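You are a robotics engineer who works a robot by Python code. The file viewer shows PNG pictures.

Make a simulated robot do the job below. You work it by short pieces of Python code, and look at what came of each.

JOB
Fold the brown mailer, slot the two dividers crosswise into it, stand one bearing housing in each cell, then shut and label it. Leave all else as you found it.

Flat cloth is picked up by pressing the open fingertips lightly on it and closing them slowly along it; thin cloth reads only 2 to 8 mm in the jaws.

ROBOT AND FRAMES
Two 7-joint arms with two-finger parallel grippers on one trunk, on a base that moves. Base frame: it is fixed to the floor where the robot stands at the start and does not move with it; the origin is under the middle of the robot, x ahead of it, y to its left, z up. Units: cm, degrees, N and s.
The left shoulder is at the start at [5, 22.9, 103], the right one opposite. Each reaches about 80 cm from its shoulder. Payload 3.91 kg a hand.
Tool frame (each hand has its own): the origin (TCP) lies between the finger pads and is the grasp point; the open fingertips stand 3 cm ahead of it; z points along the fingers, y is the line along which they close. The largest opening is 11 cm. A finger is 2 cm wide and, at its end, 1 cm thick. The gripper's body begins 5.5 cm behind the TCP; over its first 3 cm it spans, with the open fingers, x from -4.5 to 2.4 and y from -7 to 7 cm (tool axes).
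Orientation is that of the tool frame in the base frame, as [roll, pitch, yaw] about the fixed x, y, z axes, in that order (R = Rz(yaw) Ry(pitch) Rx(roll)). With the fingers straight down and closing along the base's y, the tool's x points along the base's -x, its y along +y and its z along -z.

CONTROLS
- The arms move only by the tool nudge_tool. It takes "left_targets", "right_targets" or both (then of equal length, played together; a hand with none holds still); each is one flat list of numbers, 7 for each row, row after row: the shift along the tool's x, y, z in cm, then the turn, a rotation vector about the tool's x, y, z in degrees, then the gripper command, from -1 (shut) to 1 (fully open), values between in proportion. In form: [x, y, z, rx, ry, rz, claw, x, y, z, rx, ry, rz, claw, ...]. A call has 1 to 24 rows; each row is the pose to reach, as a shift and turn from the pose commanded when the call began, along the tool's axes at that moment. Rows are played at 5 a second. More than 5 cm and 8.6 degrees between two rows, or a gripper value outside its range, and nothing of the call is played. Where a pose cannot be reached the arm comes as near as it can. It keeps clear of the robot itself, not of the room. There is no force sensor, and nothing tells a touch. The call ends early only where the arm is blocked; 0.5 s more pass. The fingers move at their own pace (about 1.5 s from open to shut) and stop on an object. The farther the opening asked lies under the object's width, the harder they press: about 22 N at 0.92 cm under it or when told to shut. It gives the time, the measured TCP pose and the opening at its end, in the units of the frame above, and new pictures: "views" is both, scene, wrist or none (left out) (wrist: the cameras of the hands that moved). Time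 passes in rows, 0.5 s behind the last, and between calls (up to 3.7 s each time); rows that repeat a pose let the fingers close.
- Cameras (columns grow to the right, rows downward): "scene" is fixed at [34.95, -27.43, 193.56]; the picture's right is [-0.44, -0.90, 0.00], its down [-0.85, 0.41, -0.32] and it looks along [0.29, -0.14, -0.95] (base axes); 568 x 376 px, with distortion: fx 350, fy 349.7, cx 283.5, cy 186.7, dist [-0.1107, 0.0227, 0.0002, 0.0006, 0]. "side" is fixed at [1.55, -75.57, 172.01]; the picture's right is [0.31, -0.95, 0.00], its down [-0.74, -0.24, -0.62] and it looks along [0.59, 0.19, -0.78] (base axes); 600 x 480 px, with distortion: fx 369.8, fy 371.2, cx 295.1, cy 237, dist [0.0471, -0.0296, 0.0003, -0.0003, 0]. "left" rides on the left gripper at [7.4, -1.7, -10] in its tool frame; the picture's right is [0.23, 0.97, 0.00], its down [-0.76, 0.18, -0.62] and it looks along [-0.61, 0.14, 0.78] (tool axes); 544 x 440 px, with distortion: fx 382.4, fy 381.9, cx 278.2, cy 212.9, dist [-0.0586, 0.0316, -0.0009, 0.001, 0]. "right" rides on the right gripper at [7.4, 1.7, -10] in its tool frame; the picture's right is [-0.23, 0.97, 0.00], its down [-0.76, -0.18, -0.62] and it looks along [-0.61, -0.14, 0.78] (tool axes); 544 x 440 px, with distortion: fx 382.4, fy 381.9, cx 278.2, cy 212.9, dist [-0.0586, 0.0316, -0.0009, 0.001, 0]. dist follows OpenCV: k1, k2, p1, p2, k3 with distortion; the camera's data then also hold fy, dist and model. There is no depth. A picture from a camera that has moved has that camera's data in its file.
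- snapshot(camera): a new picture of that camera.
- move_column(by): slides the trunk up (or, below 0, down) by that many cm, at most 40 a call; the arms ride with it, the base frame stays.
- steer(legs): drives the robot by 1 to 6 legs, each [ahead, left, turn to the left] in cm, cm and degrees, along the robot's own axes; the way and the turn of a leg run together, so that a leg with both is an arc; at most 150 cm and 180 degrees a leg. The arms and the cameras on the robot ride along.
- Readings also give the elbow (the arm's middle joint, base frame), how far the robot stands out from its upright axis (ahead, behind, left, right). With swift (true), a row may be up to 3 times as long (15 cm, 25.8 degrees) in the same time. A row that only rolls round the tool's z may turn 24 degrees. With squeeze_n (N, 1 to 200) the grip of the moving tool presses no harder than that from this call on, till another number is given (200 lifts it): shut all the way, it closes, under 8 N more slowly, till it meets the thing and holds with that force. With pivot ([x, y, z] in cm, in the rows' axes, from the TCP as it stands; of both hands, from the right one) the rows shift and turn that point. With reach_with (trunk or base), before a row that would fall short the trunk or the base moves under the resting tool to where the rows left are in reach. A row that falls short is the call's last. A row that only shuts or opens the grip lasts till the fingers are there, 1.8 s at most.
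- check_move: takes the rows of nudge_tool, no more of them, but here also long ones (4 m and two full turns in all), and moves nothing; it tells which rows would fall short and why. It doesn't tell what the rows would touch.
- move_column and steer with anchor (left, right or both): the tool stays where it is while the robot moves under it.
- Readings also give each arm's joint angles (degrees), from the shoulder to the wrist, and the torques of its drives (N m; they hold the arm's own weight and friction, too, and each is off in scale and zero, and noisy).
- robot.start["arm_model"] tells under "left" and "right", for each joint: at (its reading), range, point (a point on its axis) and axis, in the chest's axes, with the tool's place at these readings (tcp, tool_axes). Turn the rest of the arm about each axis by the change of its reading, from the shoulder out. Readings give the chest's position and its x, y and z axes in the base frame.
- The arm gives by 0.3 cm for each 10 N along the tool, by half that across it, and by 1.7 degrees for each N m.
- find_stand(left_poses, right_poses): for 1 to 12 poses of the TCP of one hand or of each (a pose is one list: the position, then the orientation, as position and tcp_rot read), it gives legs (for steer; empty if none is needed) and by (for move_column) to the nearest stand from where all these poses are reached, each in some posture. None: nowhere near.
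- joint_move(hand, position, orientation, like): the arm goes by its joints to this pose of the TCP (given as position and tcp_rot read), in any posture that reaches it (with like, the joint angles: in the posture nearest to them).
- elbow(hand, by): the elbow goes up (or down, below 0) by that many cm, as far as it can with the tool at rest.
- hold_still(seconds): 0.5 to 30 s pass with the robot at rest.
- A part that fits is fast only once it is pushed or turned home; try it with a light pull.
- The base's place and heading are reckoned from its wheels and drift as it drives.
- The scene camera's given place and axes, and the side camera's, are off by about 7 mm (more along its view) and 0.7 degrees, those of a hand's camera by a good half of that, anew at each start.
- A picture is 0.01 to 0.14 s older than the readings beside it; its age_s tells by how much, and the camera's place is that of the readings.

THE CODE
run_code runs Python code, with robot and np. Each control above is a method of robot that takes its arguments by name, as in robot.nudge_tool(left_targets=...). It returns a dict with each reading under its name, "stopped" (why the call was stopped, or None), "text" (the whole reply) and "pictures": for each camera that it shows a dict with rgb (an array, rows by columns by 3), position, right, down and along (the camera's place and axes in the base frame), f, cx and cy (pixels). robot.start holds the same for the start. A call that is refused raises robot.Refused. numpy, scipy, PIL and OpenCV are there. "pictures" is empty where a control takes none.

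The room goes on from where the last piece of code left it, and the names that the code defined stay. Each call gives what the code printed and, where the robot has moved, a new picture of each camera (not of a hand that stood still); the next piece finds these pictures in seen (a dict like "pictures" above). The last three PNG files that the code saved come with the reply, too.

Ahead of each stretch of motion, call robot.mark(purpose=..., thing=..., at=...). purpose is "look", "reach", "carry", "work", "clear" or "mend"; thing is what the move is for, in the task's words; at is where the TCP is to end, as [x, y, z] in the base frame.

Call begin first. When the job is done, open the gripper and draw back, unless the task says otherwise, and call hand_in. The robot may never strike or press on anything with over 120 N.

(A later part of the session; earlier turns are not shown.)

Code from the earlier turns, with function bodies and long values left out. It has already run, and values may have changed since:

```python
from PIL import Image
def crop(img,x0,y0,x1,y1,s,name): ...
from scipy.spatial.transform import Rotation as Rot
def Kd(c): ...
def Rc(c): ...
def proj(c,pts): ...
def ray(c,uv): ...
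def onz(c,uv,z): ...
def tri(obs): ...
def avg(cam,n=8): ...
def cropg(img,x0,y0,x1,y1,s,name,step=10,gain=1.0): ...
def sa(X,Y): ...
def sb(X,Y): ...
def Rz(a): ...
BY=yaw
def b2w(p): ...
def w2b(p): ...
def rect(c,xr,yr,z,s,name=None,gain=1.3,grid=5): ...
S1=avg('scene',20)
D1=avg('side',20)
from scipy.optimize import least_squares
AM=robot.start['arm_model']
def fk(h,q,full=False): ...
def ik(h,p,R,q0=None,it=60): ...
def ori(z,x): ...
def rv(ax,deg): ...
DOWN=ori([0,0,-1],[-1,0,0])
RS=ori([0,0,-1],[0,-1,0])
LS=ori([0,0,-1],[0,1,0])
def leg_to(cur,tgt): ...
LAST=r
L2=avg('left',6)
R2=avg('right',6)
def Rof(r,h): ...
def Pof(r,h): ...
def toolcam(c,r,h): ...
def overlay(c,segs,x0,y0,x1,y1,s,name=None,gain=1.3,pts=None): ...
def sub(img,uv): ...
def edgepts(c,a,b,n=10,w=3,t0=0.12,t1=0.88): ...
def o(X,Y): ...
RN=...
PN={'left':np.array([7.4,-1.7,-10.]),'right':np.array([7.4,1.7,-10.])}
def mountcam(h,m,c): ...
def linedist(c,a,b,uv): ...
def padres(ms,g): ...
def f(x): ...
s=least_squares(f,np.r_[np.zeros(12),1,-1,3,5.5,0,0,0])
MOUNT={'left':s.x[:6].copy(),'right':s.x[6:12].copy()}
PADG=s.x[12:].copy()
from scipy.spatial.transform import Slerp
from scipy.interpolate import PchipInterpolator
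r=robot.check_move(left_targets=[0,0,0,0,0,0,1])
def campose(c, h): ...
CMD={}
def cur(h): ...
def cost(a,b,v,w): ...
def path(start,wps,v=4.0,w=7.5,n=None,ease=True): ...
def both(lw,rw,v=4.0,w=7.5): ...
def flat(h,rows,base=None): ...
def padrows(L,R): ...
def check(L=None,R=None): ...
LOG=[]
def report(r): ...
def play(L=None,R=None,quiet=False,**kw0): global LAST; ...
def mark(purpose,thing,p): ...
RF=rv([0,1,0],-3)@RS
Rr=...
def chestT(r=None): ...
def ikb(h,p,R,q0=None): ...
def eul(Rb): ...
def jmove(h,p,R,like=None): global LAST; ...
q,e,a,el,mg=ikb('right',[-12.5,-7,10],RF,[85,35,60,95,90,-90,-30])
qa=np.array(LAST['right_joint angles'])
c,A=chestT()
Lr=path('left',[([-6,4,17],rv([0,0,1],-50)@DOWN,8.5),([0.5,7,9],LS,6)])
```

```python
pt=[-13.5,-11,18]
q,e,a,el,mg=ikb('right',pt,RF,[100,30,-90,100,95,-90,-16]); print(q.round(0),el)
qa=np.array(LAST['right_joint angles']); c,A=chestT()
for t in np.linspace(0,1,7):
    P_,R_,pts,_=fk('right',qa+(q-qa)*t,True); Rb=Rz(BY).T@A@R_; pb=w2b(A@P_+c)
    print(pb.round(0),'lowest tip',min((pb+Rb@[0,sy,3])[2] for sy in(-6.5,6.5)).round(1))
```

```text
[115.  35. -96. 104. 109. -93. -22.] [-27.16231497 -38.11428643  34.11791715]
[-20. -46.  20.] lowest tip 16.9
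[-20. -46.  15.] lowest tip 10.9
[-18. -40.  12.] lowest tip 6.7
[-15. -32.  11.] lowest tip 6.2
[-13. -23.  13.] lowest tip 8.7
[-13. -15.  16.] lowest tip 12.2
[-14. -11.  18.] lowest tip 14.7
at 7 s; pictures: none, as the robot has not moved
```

```python
def hc(c,h):
    """hand picture with the calibrated mount"""
    p,R=campose(c,h); m=mountcam(h,MOUNT[h],c); d=dict(c)
    d['position']=p+R@m['position']
    for k in ('right','down','along'): d[k]=R@m[k]
    return d
p,e=tri([(hc(R2,'right'),(405,69)),(D1,(378.3,332.2)),(S1,(418.3,198.3))]); print(w2b(p),e)
def ik_fix(h,p,R,q0,j,val):
    c,A=chestT(); pc=A.T@(b2w(p)-c); Rcx=A.T@Rz(BY)@R
    def f(q):
        P_,R_=fk(h,q); return np.r_[P_-pc,20*Rot.from_matrix(R_@Rcx.T).as_rotvec(),0.3*(q[j]-val)]
    lo,hi=np.array(AM[h]['range']).T
    s=least_squares(f,np.clip(q0,lo+1,hi-1),bounds=(lo,hi)); return s.x,np.abs(s.fun[:6]).max()
for pt in ([-13.5,-11,18],[-14,-18,21],[-14,-24,22]):
  for j3 in (-96,-80,-70):
    q,e=ik_fix('right',pt,RF,[100,30,-90,100,95,-90,-16],2,j3); lows=[]
    for t in np.linspace(0,1,9):
        P_,R_=fk('right',qa+(q-qa)*t); Rb=Rz(BY).T@A@R_; pb=w2b(A@P_+c); lows.append(min((pb+Rb@[0,sy,3])[2] for sy in(-6.5,6.5)))
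    print(pt,q.round(0),round(e,2),np.round(lows,1))
```

```text
[-17.2232733  -38.1757285    3.78728633] [0.8881394883762004, 3.2878143779242333, 2.389556162612991]
[-13.5, -11, 18] [116.  35. -96. 104. 110. -93. -22.] 0.0 [16.9 12.4  8.4  6.2  6.2  8.  10.5 13.  14.7]
[-13.5, -11, 18] [ 103.   35.  -80.  104.  102. -103.  -19.] 0.0 [16.9 12.6  8.7  6.3  5.8  7.1  9.6 12.5 14.7]
[-13.5, -11, 18] [  95.   33.  -70.  104.   97. -110.  -18.] 0.0 [16.9 12.7  8.8  6.2  5.4  6.5  9.  12.1 14.7]
[-14, -18, 21] [120.  46. -96. 105. 112. -98. -30.] 0.0 [16.9 13.3 10.1  8.3  8.3 10.  12.6 15.5 17.7]
[-14, -18, 21] [ 107.   46.  -80.  105.  106. -107.  -27.] 0.0 [16.9 13.6 10.5  8.6  8.3  9.7 12.2 15.2 17.7]
[-14, -18, 21] [ 100.   44.  -70.  105.  102. -112.  -25.] 0.0 [16.9 13.7 10.7  8.7  8.2  9.4 11.8 15.  17.7]
[-14, -24, 22] [ 121.   54.  -96.  104.  110. -102.  -38.] 0.0 [16.9 13.9 11.1  9.4  9.3 10.7 13.2 16.1 18.7]
[-14, -24, 22] [ 109.   54.  -80.  104.  105. -109.  -36.] 0.0 [16.9 14.2 11.6  9.9  9.6 10.8 13.1 16.  18.7]
[-14, -24, 22] [ 101.   53.  -70.  104.  102. -114.  -34.] 0.0 [16.9 14.4 11.8 10.1  9.7 10.7 12.9 15.9 18.7]
at 7 s; pictures: none, as the robot has not moved
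```

```python
pt=[-14,-18,21]; q,e=ik_fix('right',pt,RF,[100,30,-90,100,95,-90,-16],2,-90)
mark('reach','brown mailer front wall',[-13.5,-6,7])
jmove('right',pt,RF,q)
R3=avg('right',4)
Rr=path('right',[([-13.6,-8,12],RF,8),([-13.5,-6,7],RF,7)]); play(None,Rr)
R4=avg('right',4); L4=avg('left',4)
a=rect(hc(R3,'right'),(-25,12),(-30,25),0.2,14); b=rect(hc(R4,'right'),(-22,-2),(-16,10),0.2,40,grid=2); c_=rect(hc(L4,'left'),(-12,14),(-12,16),0.2,35,grid=2)
Image.fromarray(a).save('a.png');Image.fromarray(b).save('b.png');Image.fromarray(c_).save('c.png')
```

```text
left at [0.53 6.94 8.97] err [ 0.03 -0.06 -0.03] rot err [ 0.1  0.1 -0.1] w 6.01 q [94.0, 10.8, -87.4, 59.2, 91.7, -95.0, -41.9] tq [15.93, 0.42, 5.2, -0.19, -0.01, -0.08, 0.01] elbow [-21.  28.  25.]
right at [-14.09 -18.01  20.95] err [-0.09 -0.01 -0.05] rot err [-0.2 -0.3 -0.2] w 11.0 q [112.3, 46.0, -86.5, 105.3, 107.6, -103.0, -27.7] tq [11.13, -1.01, 4.75, -2.45, -0.12, 0.02, 0.03] elbow [-30. -43.  32.]
clock 10.8 chest [-56.5   0.8  23. ] stopped: None
left at [0.53 6.94 9.  ] err [ 0.03 -0.06  0.  ] rot err [ 0.1  0.1 -0.1] w 6.01 q [94.2, 10.8, -87.3, 59.1, 91.8, -95.2, -41.9] tq [15.93, -0.64, 5.31, -0.51, 0.01, 0.02, -0.01] elbow [-21.  28.  25.]
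right at [-13.26  -6.15   6.97] err [ 0.24 -0.15 -0.03] rot err [-0.   0.1  0. ] w 7.05 q [99.3, 28.2, -95.2, 104.7, 94.9, -86.6, -13.6] tq [12.52, 0.72, 6.09, -0.62, -0.09, 0.06, -0.02] elbow [-23. -35.  27.]
clock 12.4 chest [-56.4   0.8  22.8] stopped: None
at 12 s; pictures: scene, right, side, a.png, b.png, c.png
```

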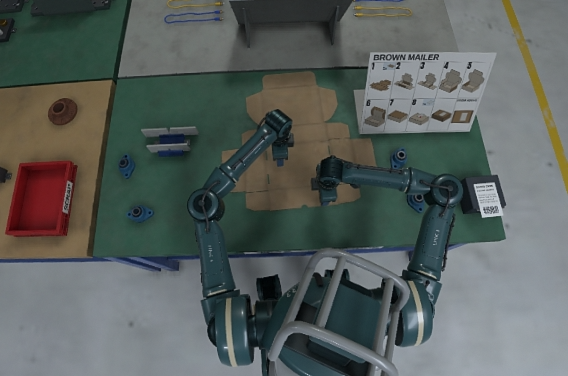

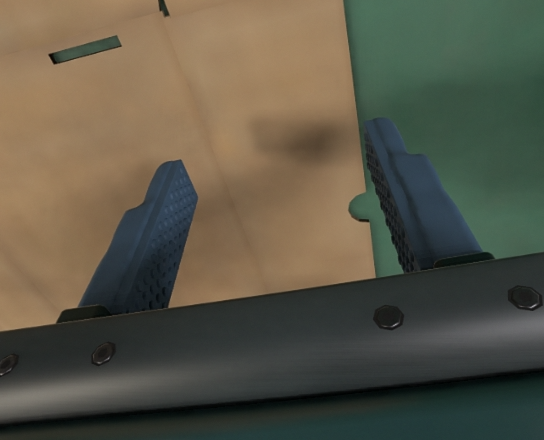

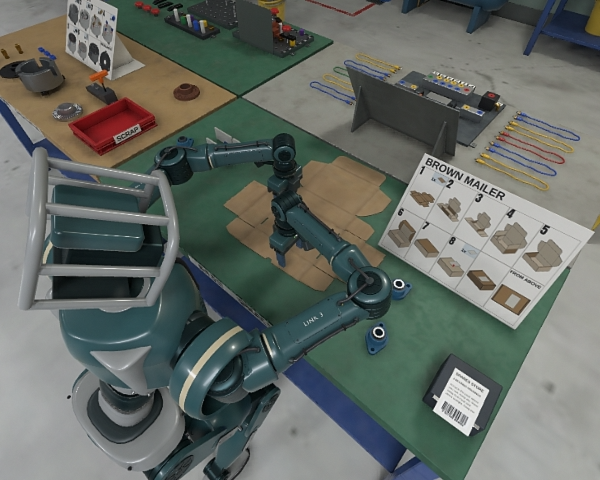

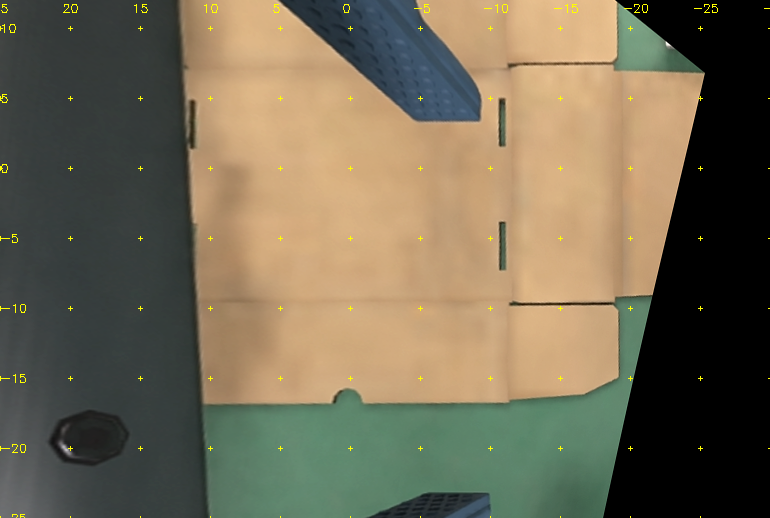

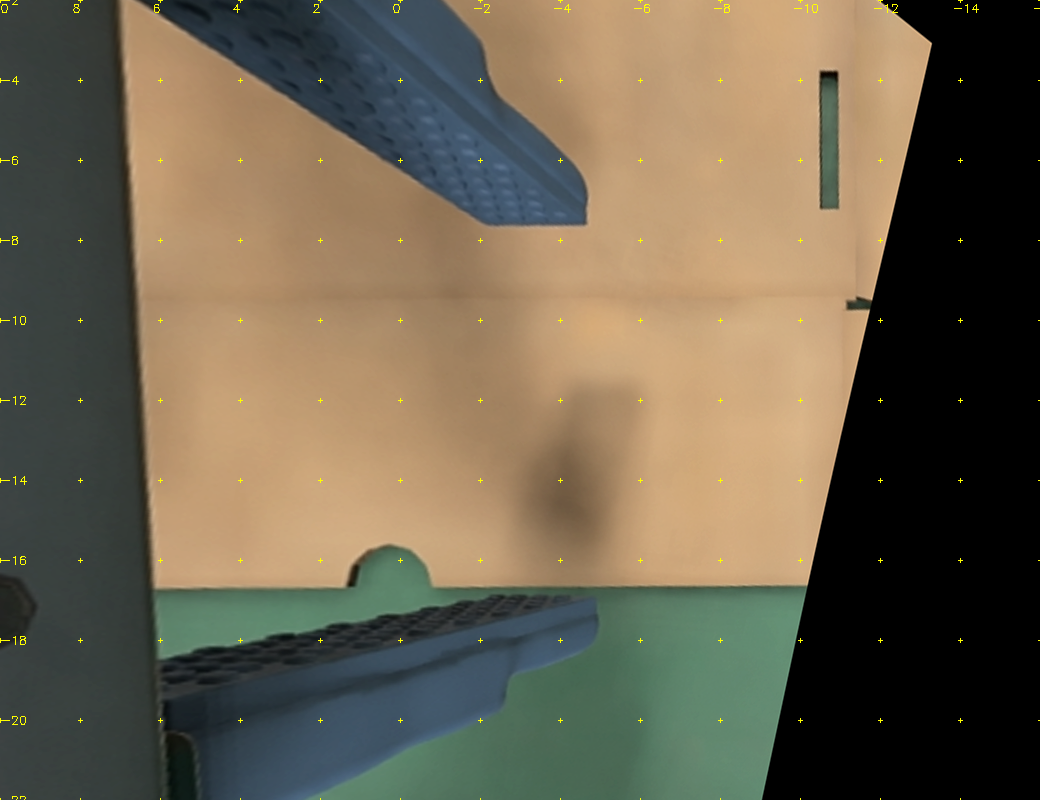

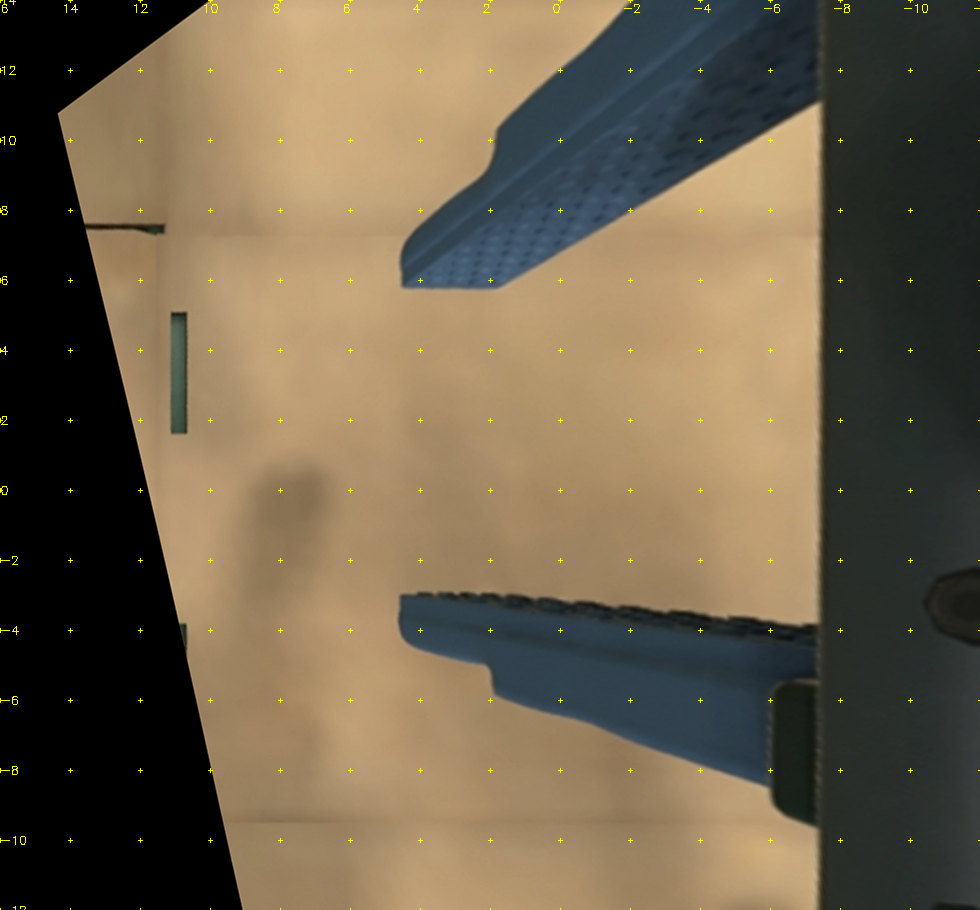

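```python
names=['x0','y0','psi','zt','sYi','sYo','sXa','sXb','Xf','Ye','Xi','Yi','Xe']
bp0=np.array([-1.1,0.1,0,0.0,10.8,11.25,2.7,6.15,15.6,19.3,7.85,26.7,8.7])
def blank_segs(bp):
    x0,y0,psi,zt,sYi,sYo,sXa,sXb,Xf,Ye,Xi,Yi,Xe=bp; S=[]
    for sy in (1,-1):
        for sx in (1,-1):
            S+=[((sx*(sXa+.3),sy*sYi),(sx*(sXb-.3),sy*sYi),(0,sy)),((sx*(sXa+.3),sy*sYo),(sx*(sXb-.3),sy*sYo),(0,-sy)),
                ((sx*sXa,sy*(sYi+.17)),(sx*sXa,sy*(sYo-.17)),(sx,0)),((sx*sXb,sy*(sYi+.17)),(sx*sXb,sy*(sYo-.17)),(-sx,0)),
                ((sx*9.5,sy*Ye),(sx*13,sy*Ye),(0,sy)),((sx*Xi,sy*20.3),(sx*Xi,sy*26),(sx,0))]
        S+=[((-Xf,sy*1.5),(-Xf,sy*10.8),(-1,0)),((-2.2,sy*Yi),(2.2,sy*Yi),(0,sy))]
    R=Rz(psi); t=np.array([x0,y0,zt])
    return [(b2w(R@[*a,0]+t),b2w(R@[*b,0]+t),Rz(BY)@R@[*n,0]) for a,b,n in S]
def find_edges(c,segs,w,nmax=8):
    img=c['f32'].astype(np.float32); Hh,Ww=img.shape[:2]; out=[]
    for i,(a,b,nn) in enumerate(segs):
        if min((a-c['position'])@c['along'],(b-c['position'])@c['along'])<3: continue
        L_=np.linalg.norm(b-a); uvs=[]
        for t in np.linspace(0,1,1 if L_<0.5 else nmax):
            p=a+(b-a)*(t if L_>=0.5 else .5); u=proj(c,[p,p+0.05*nn,p+0.05*(b-a)/L_]); 
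            if not(6<u[0,0]<Ww-6 and 6<u[0,1]<Hh-6): continue
            if (p-c['position'])@c['along']/np.linalg.norm(p-c['position'])<0.7: continue
            d=u[2]-u[0]; d/=np.linalg.norm(d); n2=np.array([-d[1],d[0]]); n2*=np.sign(n2@(u[1]-u[0]))
            s_=np.arange(-w,w+.01,.25); prof=sub(img,u[0]+s_[:,None]*n2); g=-np.gradient(prof[:,0]); j=g.argmax()
            if j<2 or j>len(s_)-3: continue
            ins=sub(img,(u[0]+(s_[j]-2.5)*n2)[None])[0]; outs=sub(img,u[0]+(s_[j]+np.arange(1,6,1.))[:,None]*n2)
            if not(ins[0]>1.3*ins[2] and ins[0]>ins[1]*1.1): continue
            if not((outs[:,1]>outs[:,0]*1.05)&(outs[:,1]>outs[:,2]*1.03)).any(): continue
            m=(np.abs(s_-s_[j])<=1)*np.maximum(g,0)**2; uvs.append(u[0]+n2*(m@s_)/m.sum())
        if uvs: out.append((i,np.array(uvs)))
    return out
VIEWS=[(L2,'left'),(L4,'left'),(R3,'right'),(R4,'right'),(R2,'right')]
def movecam(c,d):
    e=dict(c); e['position']=c['position']+d[:3]; R=Rot.from_rotvec(np.radians(d[3:6])).as_matrix()
    for k in ('right','down','along'): e[k]=R@c[k]
    return e
def hcm(c,h,m):
    p,R=campose(c,h); mm=mountcam(h,m,c); d=dict(c); d['position']=p+R@mm['position']
    for k in ('right','down','along'): d[k]=R@mm[k]
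    return d
x=np.r_[MOUNT['left'],MOUNT['right'],PADG,bp0,np.zeros(6*len(VIEWS))]
def cams(x): return [movecam(hcm(c,h,x[:6] if h=='left' else x[6:12]),x[32+6*i:38+6*i]) for i,(c,h) in enumerate(VIEWS)]
for it,w in enumerate((9,5,3)):
    OBS=[find_edges(c,blank_segs(x[19:32]),w) for c in cams(x)]
    def f(x):
        segs=blank_segs(x[19:32]); res=[]
        for c,ob in zip(cams(x),OBS):
            for i,uv in ob: res.append(linedist(c,segs[i][0],segs[i][1],uv)/0.6)
        g=x[12:19]
        return np.r_[np.concatenate(res),padres({'left':x[:6],'right':x[6:12]},g),x[:12]/0.3,(g-[1,-1,3,5.5,0,0,0])/[.5,.5,.1,.05,.05,.3,.3],(x[19:32]-bp0)/2,x[32:]/np.tile([.06,.06,.06,.1,.1,.1],len(VIEWS))]
    s=least_squares(f,x,loss='soft_l1',max_nfev=25); x=s.x
    print([sum(len(u) for i,u in ob) for ob in OBS],round(s.cost,1))
print(x[:19].round(2)); print(dict(zip(names,x[19:32].round(2)))); print(x[32:].reshape(-1,6).round(2))
print('sd',np.sqrt(np.diag(np.linalg.inv(s.jac.T@s.jac)))[:32].round(2))
```

```text
[115, 16, 84, 28, 0] 20.4
[125, 18, 84, 29, 0] 19.1
[123, 18, 83, 29, 0] 14.8
[ 0.56 -0.38 -0.26 -0.07 -0.02 -0.21  0.21  0.23  0.09  0.13  0.02  0.02
  1.07 -0.85  3.01  5.49 -0.01  0.   -0.02]
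{'x0': np.float64(-1.02), 'y0': np.float64(0.04), 'psi': np.float64(0.14), 'zt': np.float64(0.13), 'sYi': np.float64(10.92), 'sYo': np.float64(11.39), 'sXa': np.float64(2.71), 'sXb': np.float64(6.2), 'Xf': np.float64(15.68), 'Ye': np.float64(19.43), 'Xi': np.float64(8.02), 'Yi': np.float64(26.82), 'Xe': np.float64(8.7)}
[[-0.    0.01  0.01  0.01 -0.02  0.03]
 [ 0.01 -0.   -0.   -0.   -0.01  0.  ]
 [ 0.03  0.03 -0.01  0.02 -0.02 -0.01]
 [-0.04 -0.05 -0.   -0.03  0.03 -0.  ]
 [ 0.    0.    0.    0.    0.    0.  ]]
sd [0.1  0.05 0.14 0.12 0.14 0.17 0.1  0.05 0.14 0.14 0.13 0.16 0.11 0.12
 0.1  0.05 0.04 0.07 0.09 0.06 0.05 0.15 0.18 0.05 0.05 0.03 0.04 0.08
 0.09 0.04 0.13 2.  ]
at 12 s; pictures: none, as the robot has not moved
```

```python
MOUNT={'left':x[:6].copy(),'right':x[6:12].copy()}; PADG=x[12:19].copy(); BP=x[19:32].copy()
BO=b2w([BP[0],BP[1],0]); BY=BY+BP[2]; BP[:3]=0
def at(pt,R,off): return np.array(pt,float)-R@np.array(off,float)
NEAR=lambda w:(0.1,w/2,3)
print(cur('left')[0],cur('right')[0])
mark('reach','brown mailer front wall',at([-16.3,-6,0.5],RF,NEAR(7)))
Lr=path('left',[([1.5,7,3.8],LS,6)],v=3)+path(([1.5,7,3.8],LS,6),[([1.5,7,2.65],LS,6)],v=0.6)
Rr=path('right',[(at([-16.3,-6,0.6],RF,NEAR(7)),RF,7)],n=len(Lr))
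play(Lr,Rr)
L5=avg('left',3);R5=avg('right',3)
print('left by camera',w2b(campose(L5,'left')[0]).round(2),'right by camera',w2b(campose(R5,'right')[0]).round(2))
rect(hc(R5,'right'),(-20,-4),(-14,6),0.13,50,'a.png',grid=2)
```

```text
[1.5418029 6.9519871 9.       ] [-12.49022863  -6.01343194   7.        ]
left at [1.59 6.78 3.32] err [ 0.09 -0.22  0.67] rot err [-0.1 -0.1 -0.2] w 6.01 q [88.5, 11.4, -88.4, 60.2, 88.2, -90.3, -41.6] tq [9.97, -0.03, 1.92, -0.54, -0.28, -0.02, -0.07] elbow [-20.  28.  22.]
right at [-12.99  -5.97   3.73] err [-0.03 -0.07 -0.05] rot err [ 0.2 -0.  -0.1] w 7.05 q [95.9, 28.2, -97.1, 106.3, 90.9, -83.7, -11.7] tq [12.92, 0.99, 5.44, -0.65, -0.06, 0.0, 0.09] elbow [-22. -35.  25.]
clock 14.0 chest [-55.5   1.   22.9] stopped: None
left by camera [1.52 6.87 3.52] right by camera [-12.9   -5.81   3.93]
at 14 s; pictures: scene, right, left, side, a.png
```

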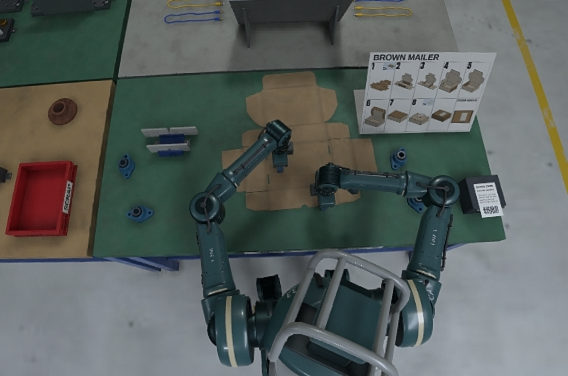

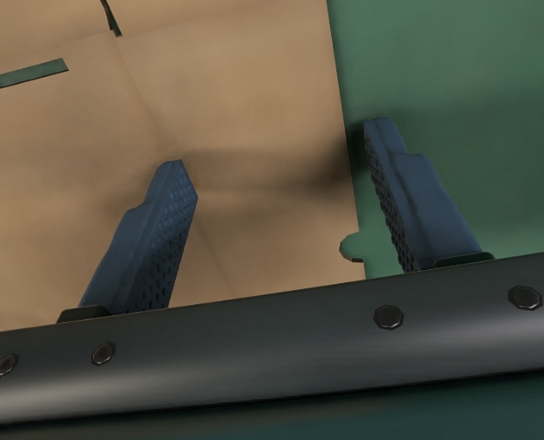

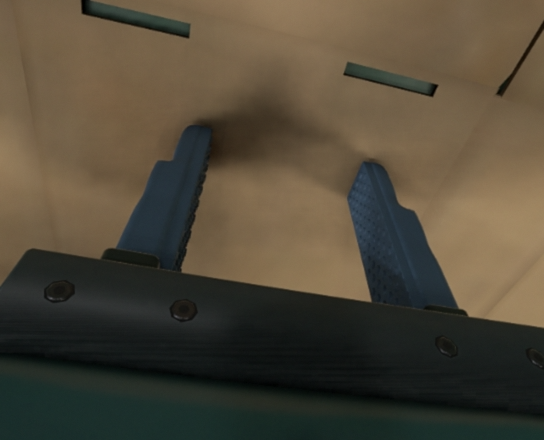

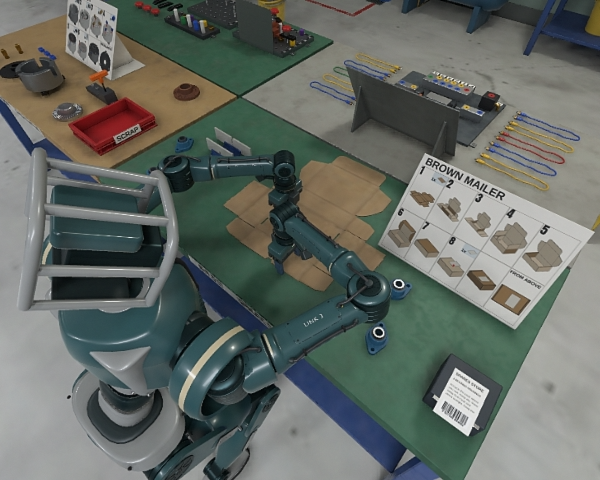

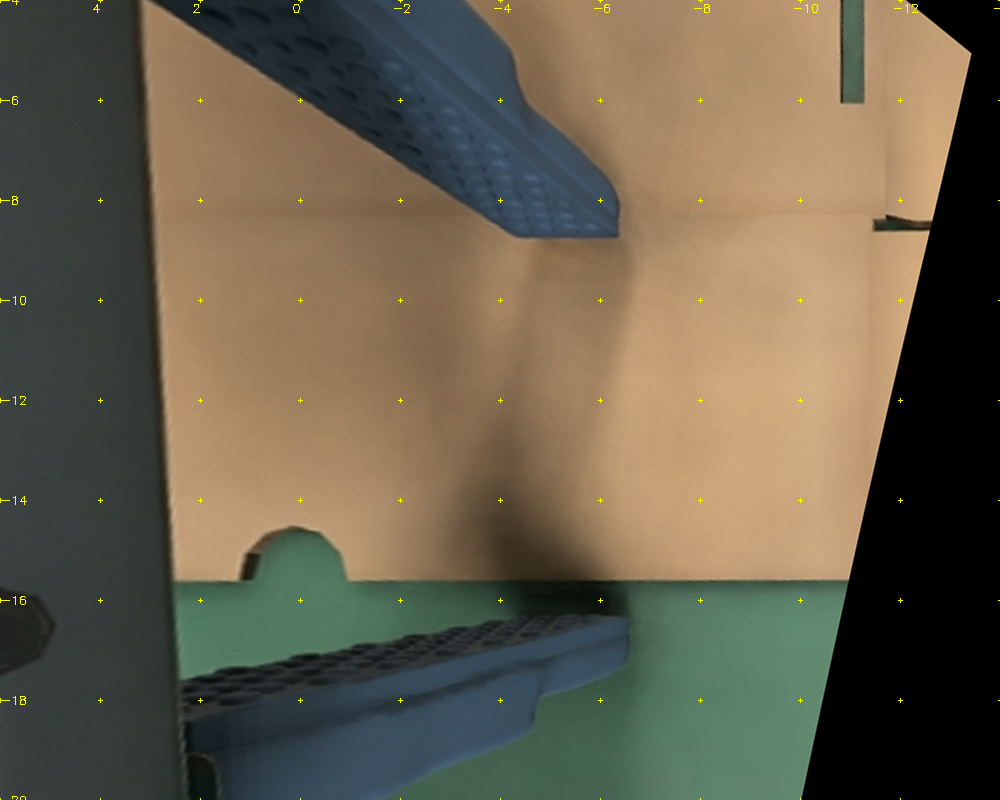

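```python
ZT=0.1; TH=0.25
mark('work','brown mailer front wall',at([-15.45,-6,0],RF,NEAR(7)))
Rr=path('right',[(at([-16.05,-6,0.0],RF,NEAR(7)),RF,7)],n=2)
Rr+=path(Rr[-1],[(at([-15.42,-6,0.0],RF,NEAR(7)),RF,7)],n=3,ease=False)
play(None,Rr)
R6=avg('right',3)
print('right by camera',(w2b(campose(R6,'right')[0])-cur('right')[0]).round(2))
cropg(R6['rgb'],280,70,480,290,5,'a.png',step=20,gain=1.6)
```

```text
left at [1.59 6.78 3.32] err [ 0.09 -0.22  0.67] rot err [-0.1 -0.2 -0.2] w 6.01 q [88.5, 11.3, -88.4, 60.1, 88.2, -90.3, -41.7] tq [9.9, -0.12, 2.05, -0.42, -0.22, -0.09, -0.04] elbow [-20.  28.  22.]
right at [-12.39  -5.99   3.23] err [-0.3  -0.09  0.05] rot err [ 0.1  0.4 -0. ] w 7.09 q [95.1, 27.8, -97.3, 104.4, 90.7, -83.4, -13.3] tq [12.47, 0.8, 5.49, -2.2, -0.93, 0.05, -0.05] elbow [-22. -35.  25.]
clock 15.1 chest [-55.5   1.   22.9] stopped: None
right by camera [-0.16 -0.07  0.11]
at 15 s; pictures: scene, right, side, a.png
```

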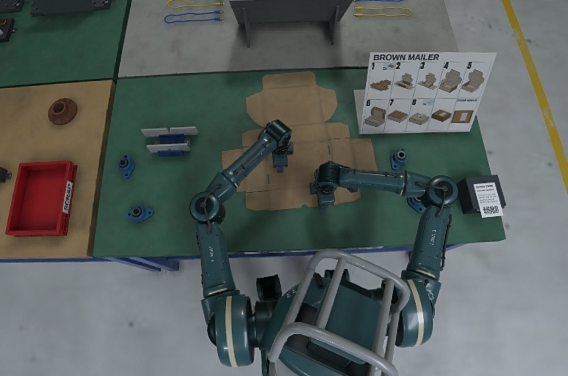

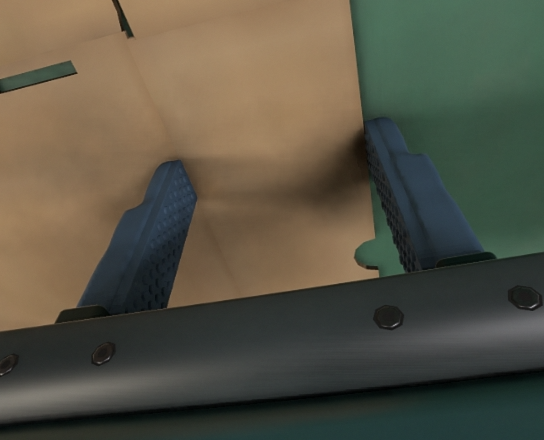

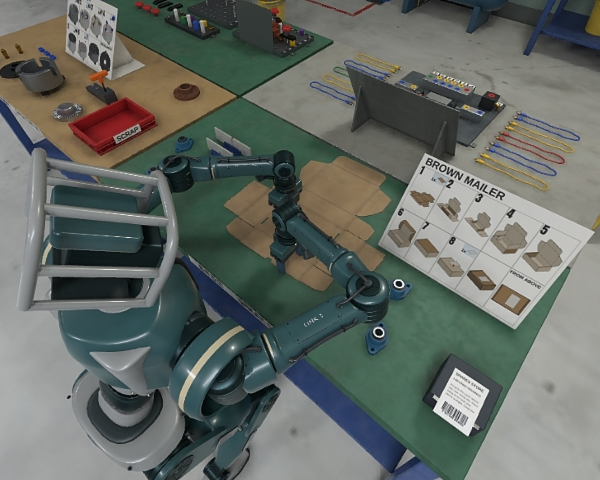

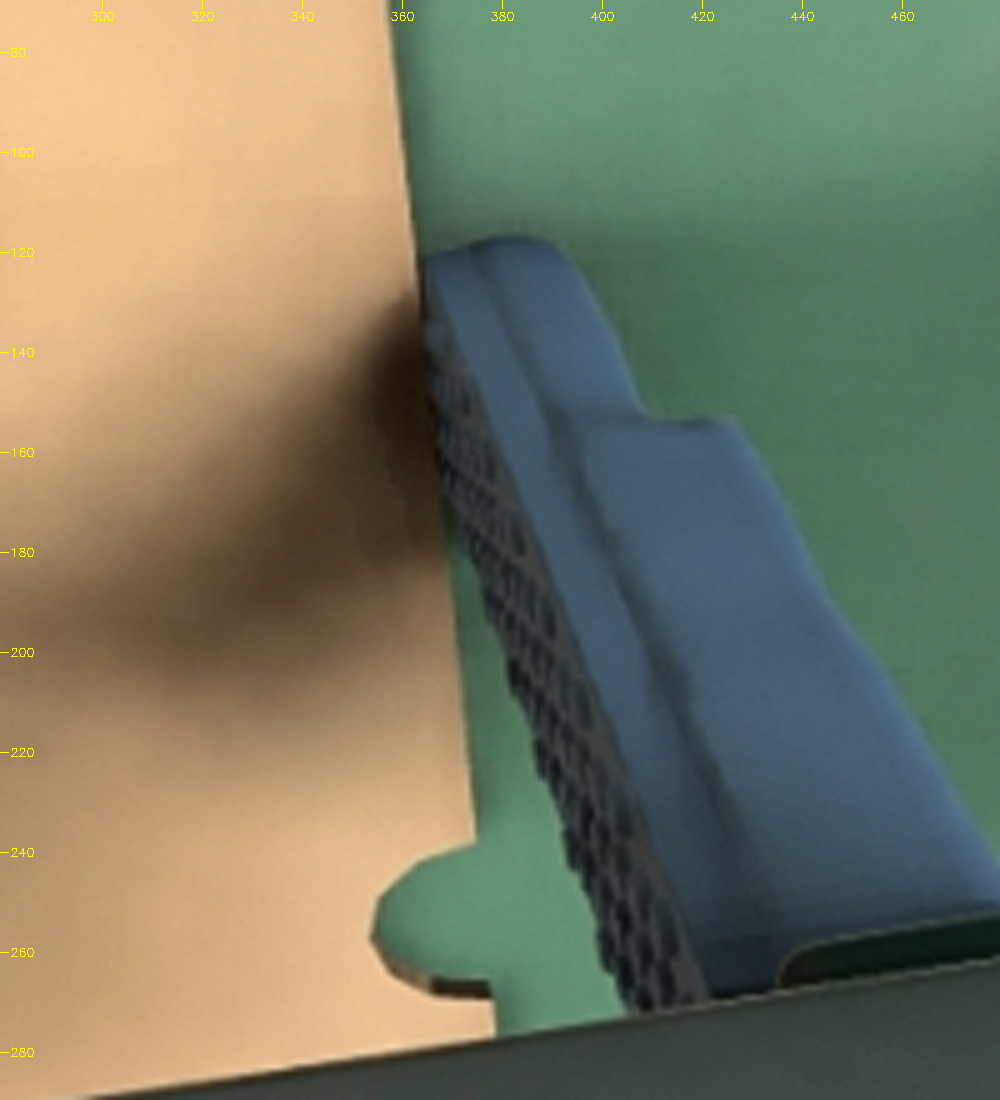

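```python
HF=np.array([-8.4,0,0.25])
def arcF(th,r,y,dz=0.0):
    t=np.radians(th); return HF+[-r*np.cos(t)+dz*np.sin(t),y,r*np.sin(t)+dz*np.cos(t)]
Rr=[(at(arcF(th,6.92,-6,-0.2),RF,NEAR(7)),RF,7) for th in (2,6,12,19,26,33,40,46,50)]
mark('work','brown mailer front wall',Rr[-1][0])
play(None,Rr)
```

```text
left at [1.64 6.8  3.32] err [ 0.14 -0.2   0.67] rot err [-0.  -0.1 -0. ] w 6.01 q [88.1, 11.3, -88.6, 60.1, 88.0, -89.9, -41.5] tq [9.66, -0.13, 1.87, -0.06, -0.08, -0.11, -0.1] elbow [-20.  28.  22.]
right at [-9.74 -5.91  8.62] err [-0.08 -0.01  0.02] rot err [ 0.1 -0.  -0.2] w 7.05 q [99.3, 26.2, -94.0, 97.9, 95.5, -88.0, -18.3] tq [13.13, 0.46, 5.3, -1.36, -0.06, 0.11, -0.08] elbow [-22. -34.  28.]
clock 18.0 chest [-55.5   0.9  23.2] stopped: None
at 18 s; pictures: scene, right, side
```

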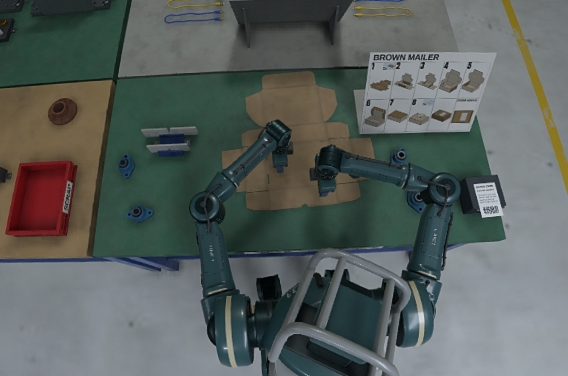

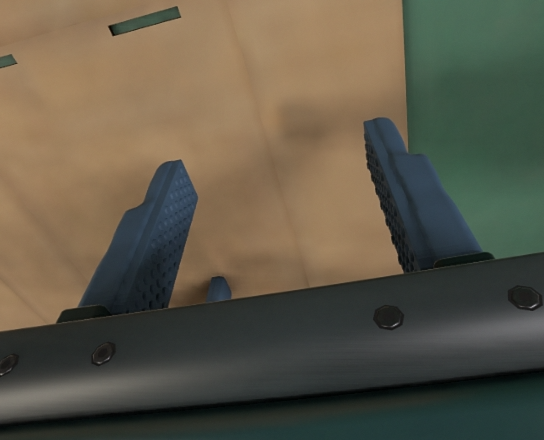

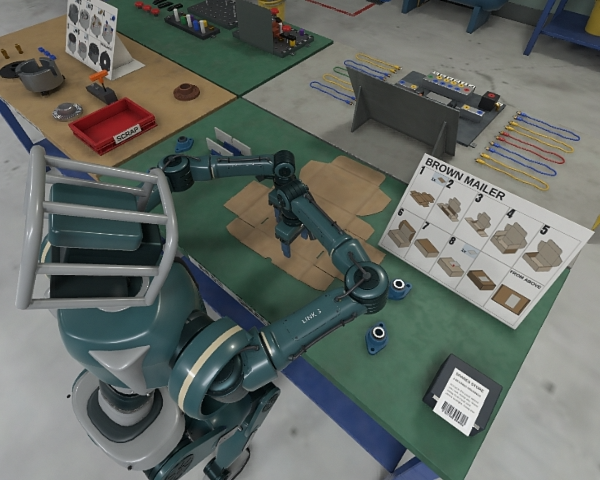

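```python
def Tm(R=np.eye(3),t=(0,0,0)):
    T=np.eye(4);T[:3,:3]=R;T[:3,3]=t;return T
def hinge(p,ax,deg):
    R=rv(ax,deg); p=np.array(p,float); return Tm(R,p-R@p)
ANG0=dict(F=0,B=0,lid=0,tuck=0,dL=0,dR=0,eFL=0,eFR=0,eBL=0,eBR=0,sL=0,sR=0,tL=0,tR=0,iL=0,iR=0)
BOX=dict(x=0,y=0,psi=0)
def panels(A=None,box=None,zs=0.35):
    a=dict(ANG0); a.update(A or {}); b=dict(BOX); b.update(box or {}); hz=0.225
    T0=Tm(Rz(b['psi']),(b['x'],b['y'],b.get('z',0))); out={}
    def add(n,T,poly): out[n]=(np.c_[np.array(poly,float),np.full(len(poly),zs),np.ones(len(poly))]@T.T)[:,:3]
    add('base',T0,[(-8.4,-11.75),(8.4,-11.75),(8.4,11.75),(-8.4,11.75)])
    TF=T0@hinge((-8.4,0,hz),(0,1,0),a['F']); add('F',TF,[(-8.4,-11.45),(-15.68,-11.45),(-15.68,-1.05),(-14.65,0),(-15.68,1.05),(-15.68,11.45),(-8.4,11.45)])
    TB=T0@hinge((8.4,0,hz),(0,-1,0),a['B']); add('B',TB,[(8.4,-11.45),(15.7,-11.45),(15.7,11.45),(8.4,11.45)])
    TL=TB@hinge((15.7,0,hz),(0,-1,0),a['lid']); add('lid',TL,[(15.7,-10.8),(32.3,-10.8),(32.3,10.8),(15.7,10.8)])
    TT=TL@hinge((32.3,0,hz),(0,-1,0),a['tuck']); add('tuck',TT,[(32.3,-10.2),(37.3,-10.2),(38.8,-8.7),(38.8,8.7),(37.3,10.2),(32.3,10.2)])
    for s_,n in ((1,'L'),(-1,'R')):
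        T=TF@hinge((0,s_*11.45,hz),(s_,0,0),a['eF'+n]); add('eF'+n,T,[(-8.7,s_*11.45),(-8.7,s_*19.1),(-9.0,s_*19.43),(-13.9,s_*19.43),(-15.1,s_*17),(-15.45,s_*11.45)])
        T=TB@hinge((0,s_*11.45,hz),(s_,0,0),a['eB'+n]); add('eB'+n,T,[(8.7,s_*11.45),(8.7,s_*19.1),(9.0,s_*19.43),(13.9,s_*19.43),(15.1,s_*17),(15.45,s_*11.45)])
        T=TL@hinge((0,s_*10.8,hz),(s_,0,0),a['d'+n]); add('d'+n,T,[(16.1,s_*10.8),(16.7,s_*12.4),(18.5,s_*14.4),(21,s_*16.1),(23.3,s_*17),(29.3,s_*17),(31.4,s_*10.8)])
        T=T0@hinge((0,s_*11.75,hz),(s_,0,0),a['s'+n]); add('s'+n,T,[(-8.52,s_*11.75),(-8.52,s_*19.1),(8.52,s_*19.1),(8.52,s_*11.75)])
        T=T@hinge((0,s_*19.1,hz),(s_,0,0),a['t'+n]); T=T@hinge((0,s_*19.7,hz),(s_,0,0),a['i'+n])
        add('i'+n,T,[(-8.02,s_*19.7),(-8.02,s_*26.82),(8.02,s_*26.82),(8.02,s_*19.7)])
        for sx in (1,-1): add('slot%s%d'%(n,sx),T0,[(sx*2.71,s_*10.92),(sx*6.2,s_*10.92),(sx*6.2,s_*11.39),(sx*2.71,s_*11.39)])
    return out
def psegs(P_,only=None):
    S=[]
    for n,p in P_.items():
        if only and n not in only: continue
        w=b2w(p); S+=[(w[i],w[(i+1)%len(w)]) for i in range(len(w))]
    return S
def hcam(h,n=3,use='cmd'):
    c=avg(h,n); p,R=campose(c,h)
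    if use=='cmd': p=(p+Pof(LAST,h)+CMD[h][0])/3
    else: p=(p+Pof(LAST,h))/2
    R=Rot.from_matrix([R,Rof(LAST,h)]).mean().as_matrix()
    m=mountcam(h,MOUNT[h],c); d=dict(c); d['position']=p+R@m['position']
    for k in ('right','down','along'): d[k]=R@m[k]
    return d
R7=hcam('right'); L7=hcam('left',use='m')
overlay(R7,psegs(panels()),0,0,544,330,2.5,'a.png'); overlay(L7,psegs(panels()),0,0,544,330,2.5,'b.png')
D7=avg('side',4); cropg(np.hstack([D7['rgb'][200:300,220:350],D1['rgb'][200:300,220:350]]),0,0,260,100,6,'c.png',step=500)
```

```text
at 18 s; pictures: a.png, b.png, c.png
```

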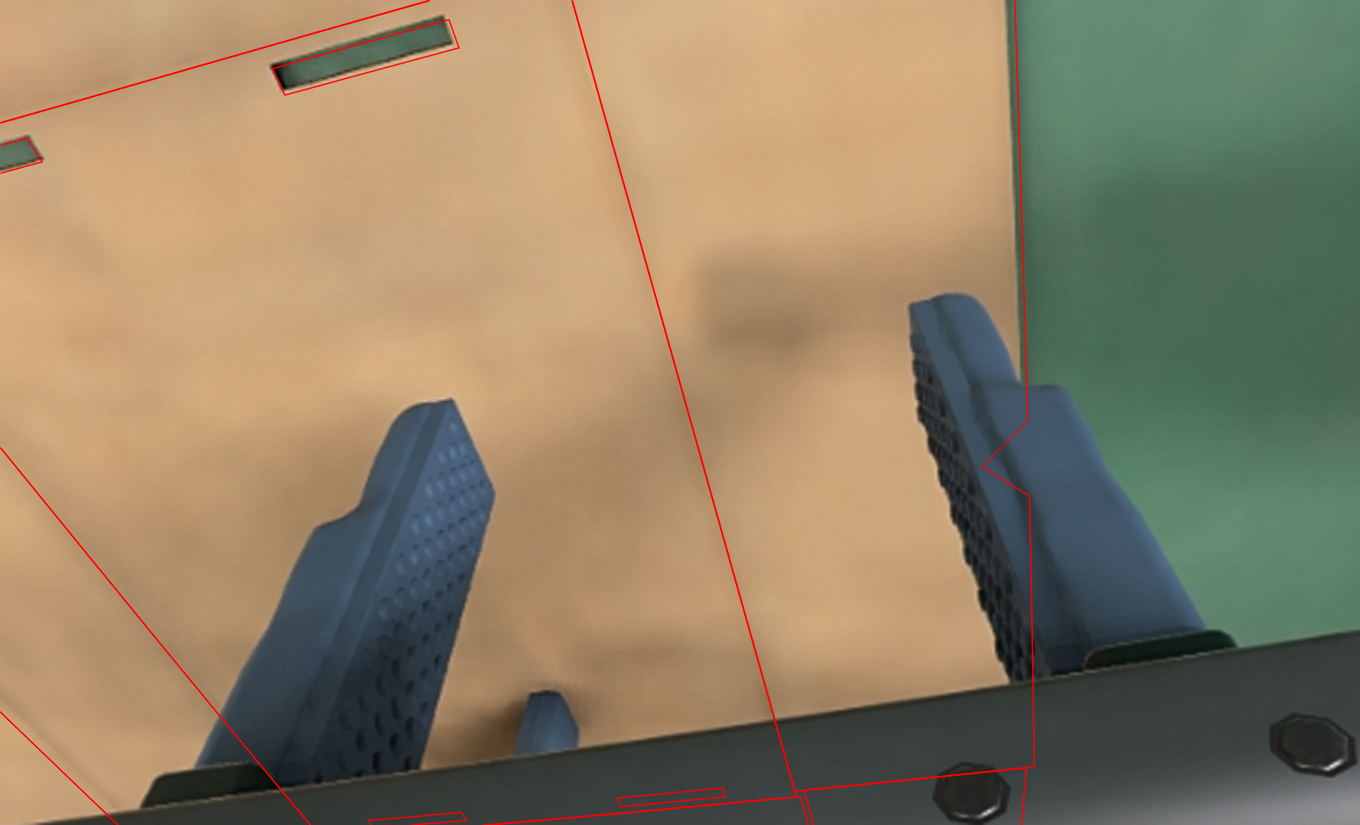

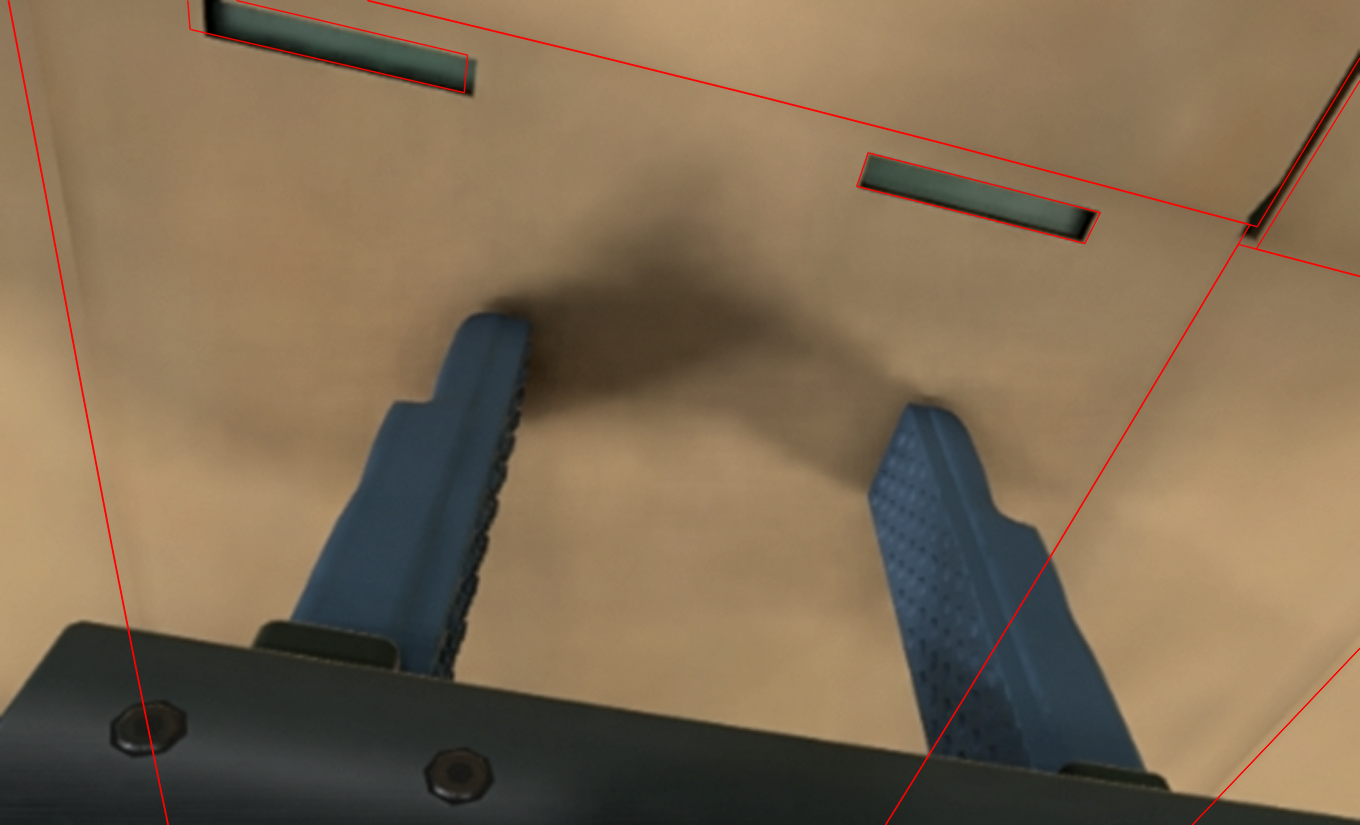

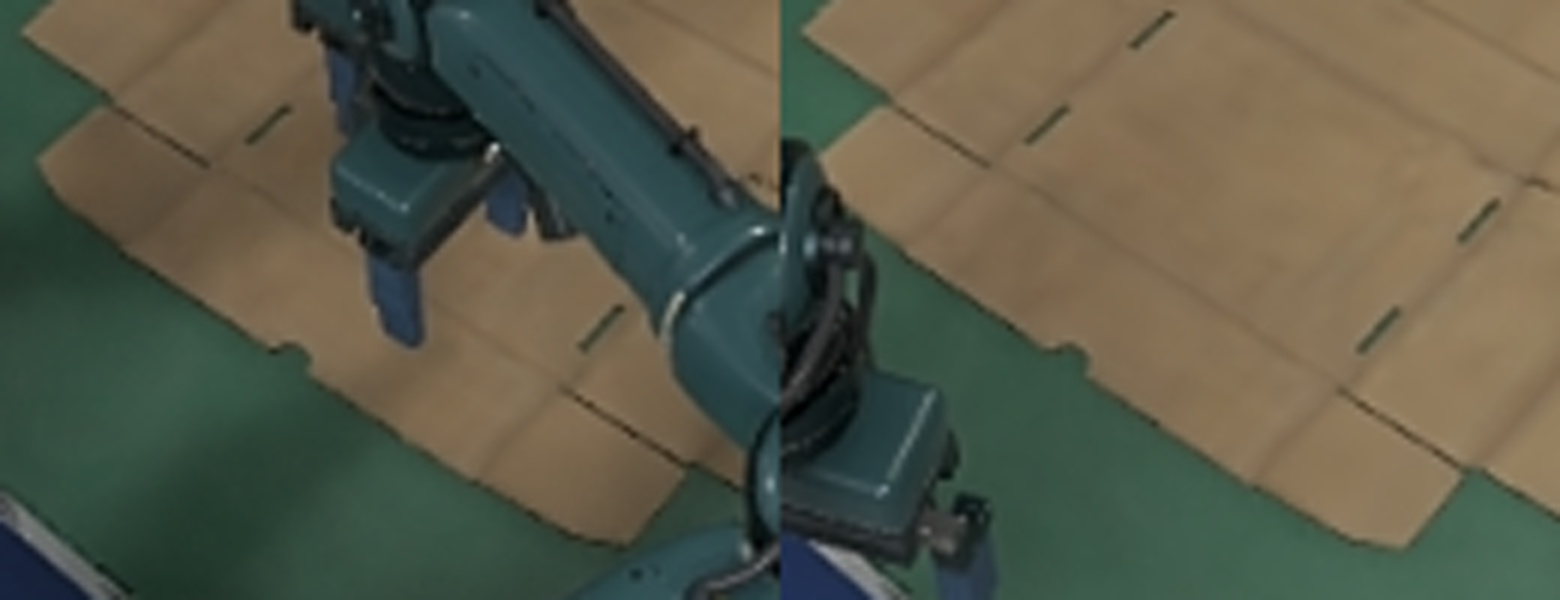

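```python
VIEWS=[(L2,'left'),(L4,'left'),(R3,'right'),(R4,'right'),(L5,'left'),(R5,'right'),(R6,'right')]
bp0=BP.copy()
x=np.r_[MOUNT['left'],MOUNT['right'],PADG,bp0,np.zeros(6*len(VIEWS))]
for it,w in enumerate((9,5,3)):
    OBS=[find_edges(c,blank_segs(x[19:32]),w) for c in cams(x)]
    def f(x):
        segs=blank_segs(x[19:32]); res=[]
        for c,ob in zip(cams(x),OBS):
            for i,uv in ob: res.append(linedist(c,segs[i][0],segs[i][1],uv)/0.6)
        g=x[12:19]
        return np.r_[np.concatenate(res),padres({'left':x[:6],'right':x[6:12]},g),x[:12]/0.3,(g-[1,-1,3,5.5,0,0,0])/[.5,.5,.3,.05,.05,.3,.3],(x[19:32]-bp0)/2,x[32:]/np.tile([.08,.08,.1,.1,.1,.1],len(VIEWS))]
    s=least_squares(f,x,loss='soft_l1',max_nfev=25); x=s.x
print([sum(len(u) for i,u in ob) for ob in OBS],round(s.cost,1))
print(x[:19].round(2)); print(dict(zip(names,x[19:32].round(2).tolist()))); print(x[32:].reshape(-1,6).round(2))
for i,(c,h) in enumerate(VIEWS):
    if i<4: continue
    p,R=campose(c,h); p=p+x[32+6*i:35+6*i]; w_=3.0 if h=='left' else 3.52
    print(h,'visual tip above card top',[(w2b(p+R@[0,sy*w_,x[14]])[2]-x[22]).round(2) for sy in (1,-1)])
```

```text
[124, 18, 84, 29, 33, 23, 21] 20.0
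[ 0.53 -0.39 -0.23 -0.08 -0.02 -0.24  0.17  0.25  0.13  0.17 -0.    0.08
  1.03 -0.9   3.05  5.49 -0.01  0.   -0.02]
{'x0': -0.0, 'y0': 0.01, 'psi': -0.02, 'zt': 0.19, 'sYi': 10.89, 'sYo': 11.36, 'sXa': 2.71, 'sXb': 6.19, 'Xf': 15.63, 'Ye': 19.39, 'Xi': 8.0, 'Yi': 26.77, 'Xe': 8.7}
[[ 0.01  0.03  0.02  0.02 -0.02 -0.01]
 [ 0.03 -0.01  0.01 -0.01 -0.02 -0.  ]
 [ 0.05  0.05 -0.02  0.02 -0.03 -0.  ]
 [-0.02 -0.05  0.02 -0.02  0.    0.01]
 [-0.01  0.01 -0.01  0.01  0.02  0.05]
 [-0.06 -0.06 -0.04 -0.02  0.03 -0.01]
 [-0.01  0.03  0.02  0.01 -0.   -0.01]]
left visual tip above card top [np.float64(0.28), np.float64(0.27)]
right visual tip above card top [np.float64(0.47), np.float64(0.84)]
right visual tip above card top [np.float64(-0.08), np.float64(0.23)]
at 18 s; pictures: none, as the robot has not moved
```

```python
def o25(X,Y): return (X/2.5-0.5,Y/2.5-0.5)
FE2={'left':[(-1,'tip',o25(530,322),o25(528,425)),(1,'near',o25(910,404),o25(1035,750)),(1,'far',o25(869,494),o25(930,750)),(1,'tip',o25(910,404),o25(869,494))],
'right':[(-1,'near',o25(453,400),o25(305,770)),(-1,'far',o25(495,494),o25(420,765)),(-1,'tip',o25(453,400),o25(495,494)),(1,'near',o25(909,304),o25(1050,675))]}
EP2={h:[(s_,k,edgepts({'left':L4,'right':R7}[h],a,b,w=2)) for s_,k,a,b in FE2[h] if not(h=='left' and s_==-1) and k!='near'] for h in FE2}
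EP2['right'].append((1,'tip',edgepts(R7,(363.3,122),(365.3,150),w=1.5,t0=.05,t1=.4)))
EP2['left'].append((-1,'tip',edgepts(L4,(211.6,128.5),(211.4,140),w=1.5,t0=.1,t1=.6)))
def padres2(ms,g):
    res=[]
    for h,w_ in (('left',6.01),('right',7.05)):
        c=mountcam(h,ms[h],L2)
        for s_,k,uv in EP2[h]:
            y=s_*(g[3]-5.5+w_/2)
            a,b={'near':((g[0],y,g[2]),(g[0],y,g[2]-6)),'far':((g[1],y,g[2]),(g[1],y,g[2]-6)),'tip':((g[0],y,g[2]),(g[1],y,g[2]))}[k]
            res.append(linedist(c,a,b,uv)/1.0)
    return np.concatenate(res)
def f(x):
    segs=blank_segs(x[19:32]); res=[]
    for c,ob in zip(cams(x),OBS):
        for i,uv in ob: res.append(linedist(c,segs[i][0],segs[i][1],uv)/0.6)
    g=x[12:19]; ms={'left':x[:6],'right':x[6:12]}
    return np.r_[np.concatenate(res),padres(ms,g),padres2(ms,g),x[:12]/0.3,(g-[1,-1,3,5.5,0,0,0])/[.5,.5,.3,.3,.05,.3,.3],(x[19:32]-bp0)/2,x[32:]/np.tile([.08,.08,.1,.1,.1,.1],len(VIEWS))]
s=least_squares(f,x,loss='soft_l1',max_nfev=25); x=s.x
print(round(s.cost,1),x[:19].round(2)); print(dict(zip(names,x[19:32].round(2).tolist())))
print(padres2({'left':x[:6],'right':x[6:12]},x[12:19]).round(1))
for i,(c,h) in enumerate(VIEWS):
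    if i<4: continue
    p,R=campose(c,h); p=p+x[32+6*i:35+6*i]; w_=3.0 if h=='left' else 3.52
    print(h,'visual tip above card top',[(w2b(p+R@[0,sy*w_,x[14]])[2]-x[22]).round(2) for sy in (1,-1)])
```

```text
21.5 [ 0.53 -0.44 -0.27 -0.12 -0.01 -0.3   0.19  0.26  0.07  0.15  0.    0.04
  0.97 -0.97  3.14  5.55 -0.   -0.01  0.01]
{'x0': -0.03, 'y0': 0.01, 'psi': 0.02, 'zt': 0.23, 'sYi': 10.89, 'sYo': 11.37, 'sXa': 2.71, 'sXb': 6.19, 'Xf': 15.64, 'Ye': 19.39, 'Xi': 8.0, 'Yi': 26.78, 'Xe': 8.7}
[ 0.  -0.  -0.1 -0.1 -0.2 -0.2 -0.2 -0.4 -0.3 -0.4 -0.2 -0.3 -0.1 -0.1
 -0.1 -0.2 -0.2 -0.  -0.1 -0.1  0.1  0.  -0.1 -0.1 -0.   0.1  0.1  0.1
  0.  -0.1  0.  -0.3 -0.1 -0.2 -0.1 -0.2  0.  -0.2 -0.1 -0.2  0.   0.
 -0.1 -0.1 -0.   0.  -0.1 -0.1 -0.  -0.1  0.1  0.  -0.1 -0.1  0.   0.1
  0.1  0.1  0.2  0.5]
left visual tip above card top [np.float64(0.14), np.float64(0.13)]
right visual tip above card top [np.float64(0.33), np.float64(0.69)]
right visual tip above card top [np.float64(-0.23), np.float64(0.09)]
at 18 s; pictures: none, as the robot has not moved
```

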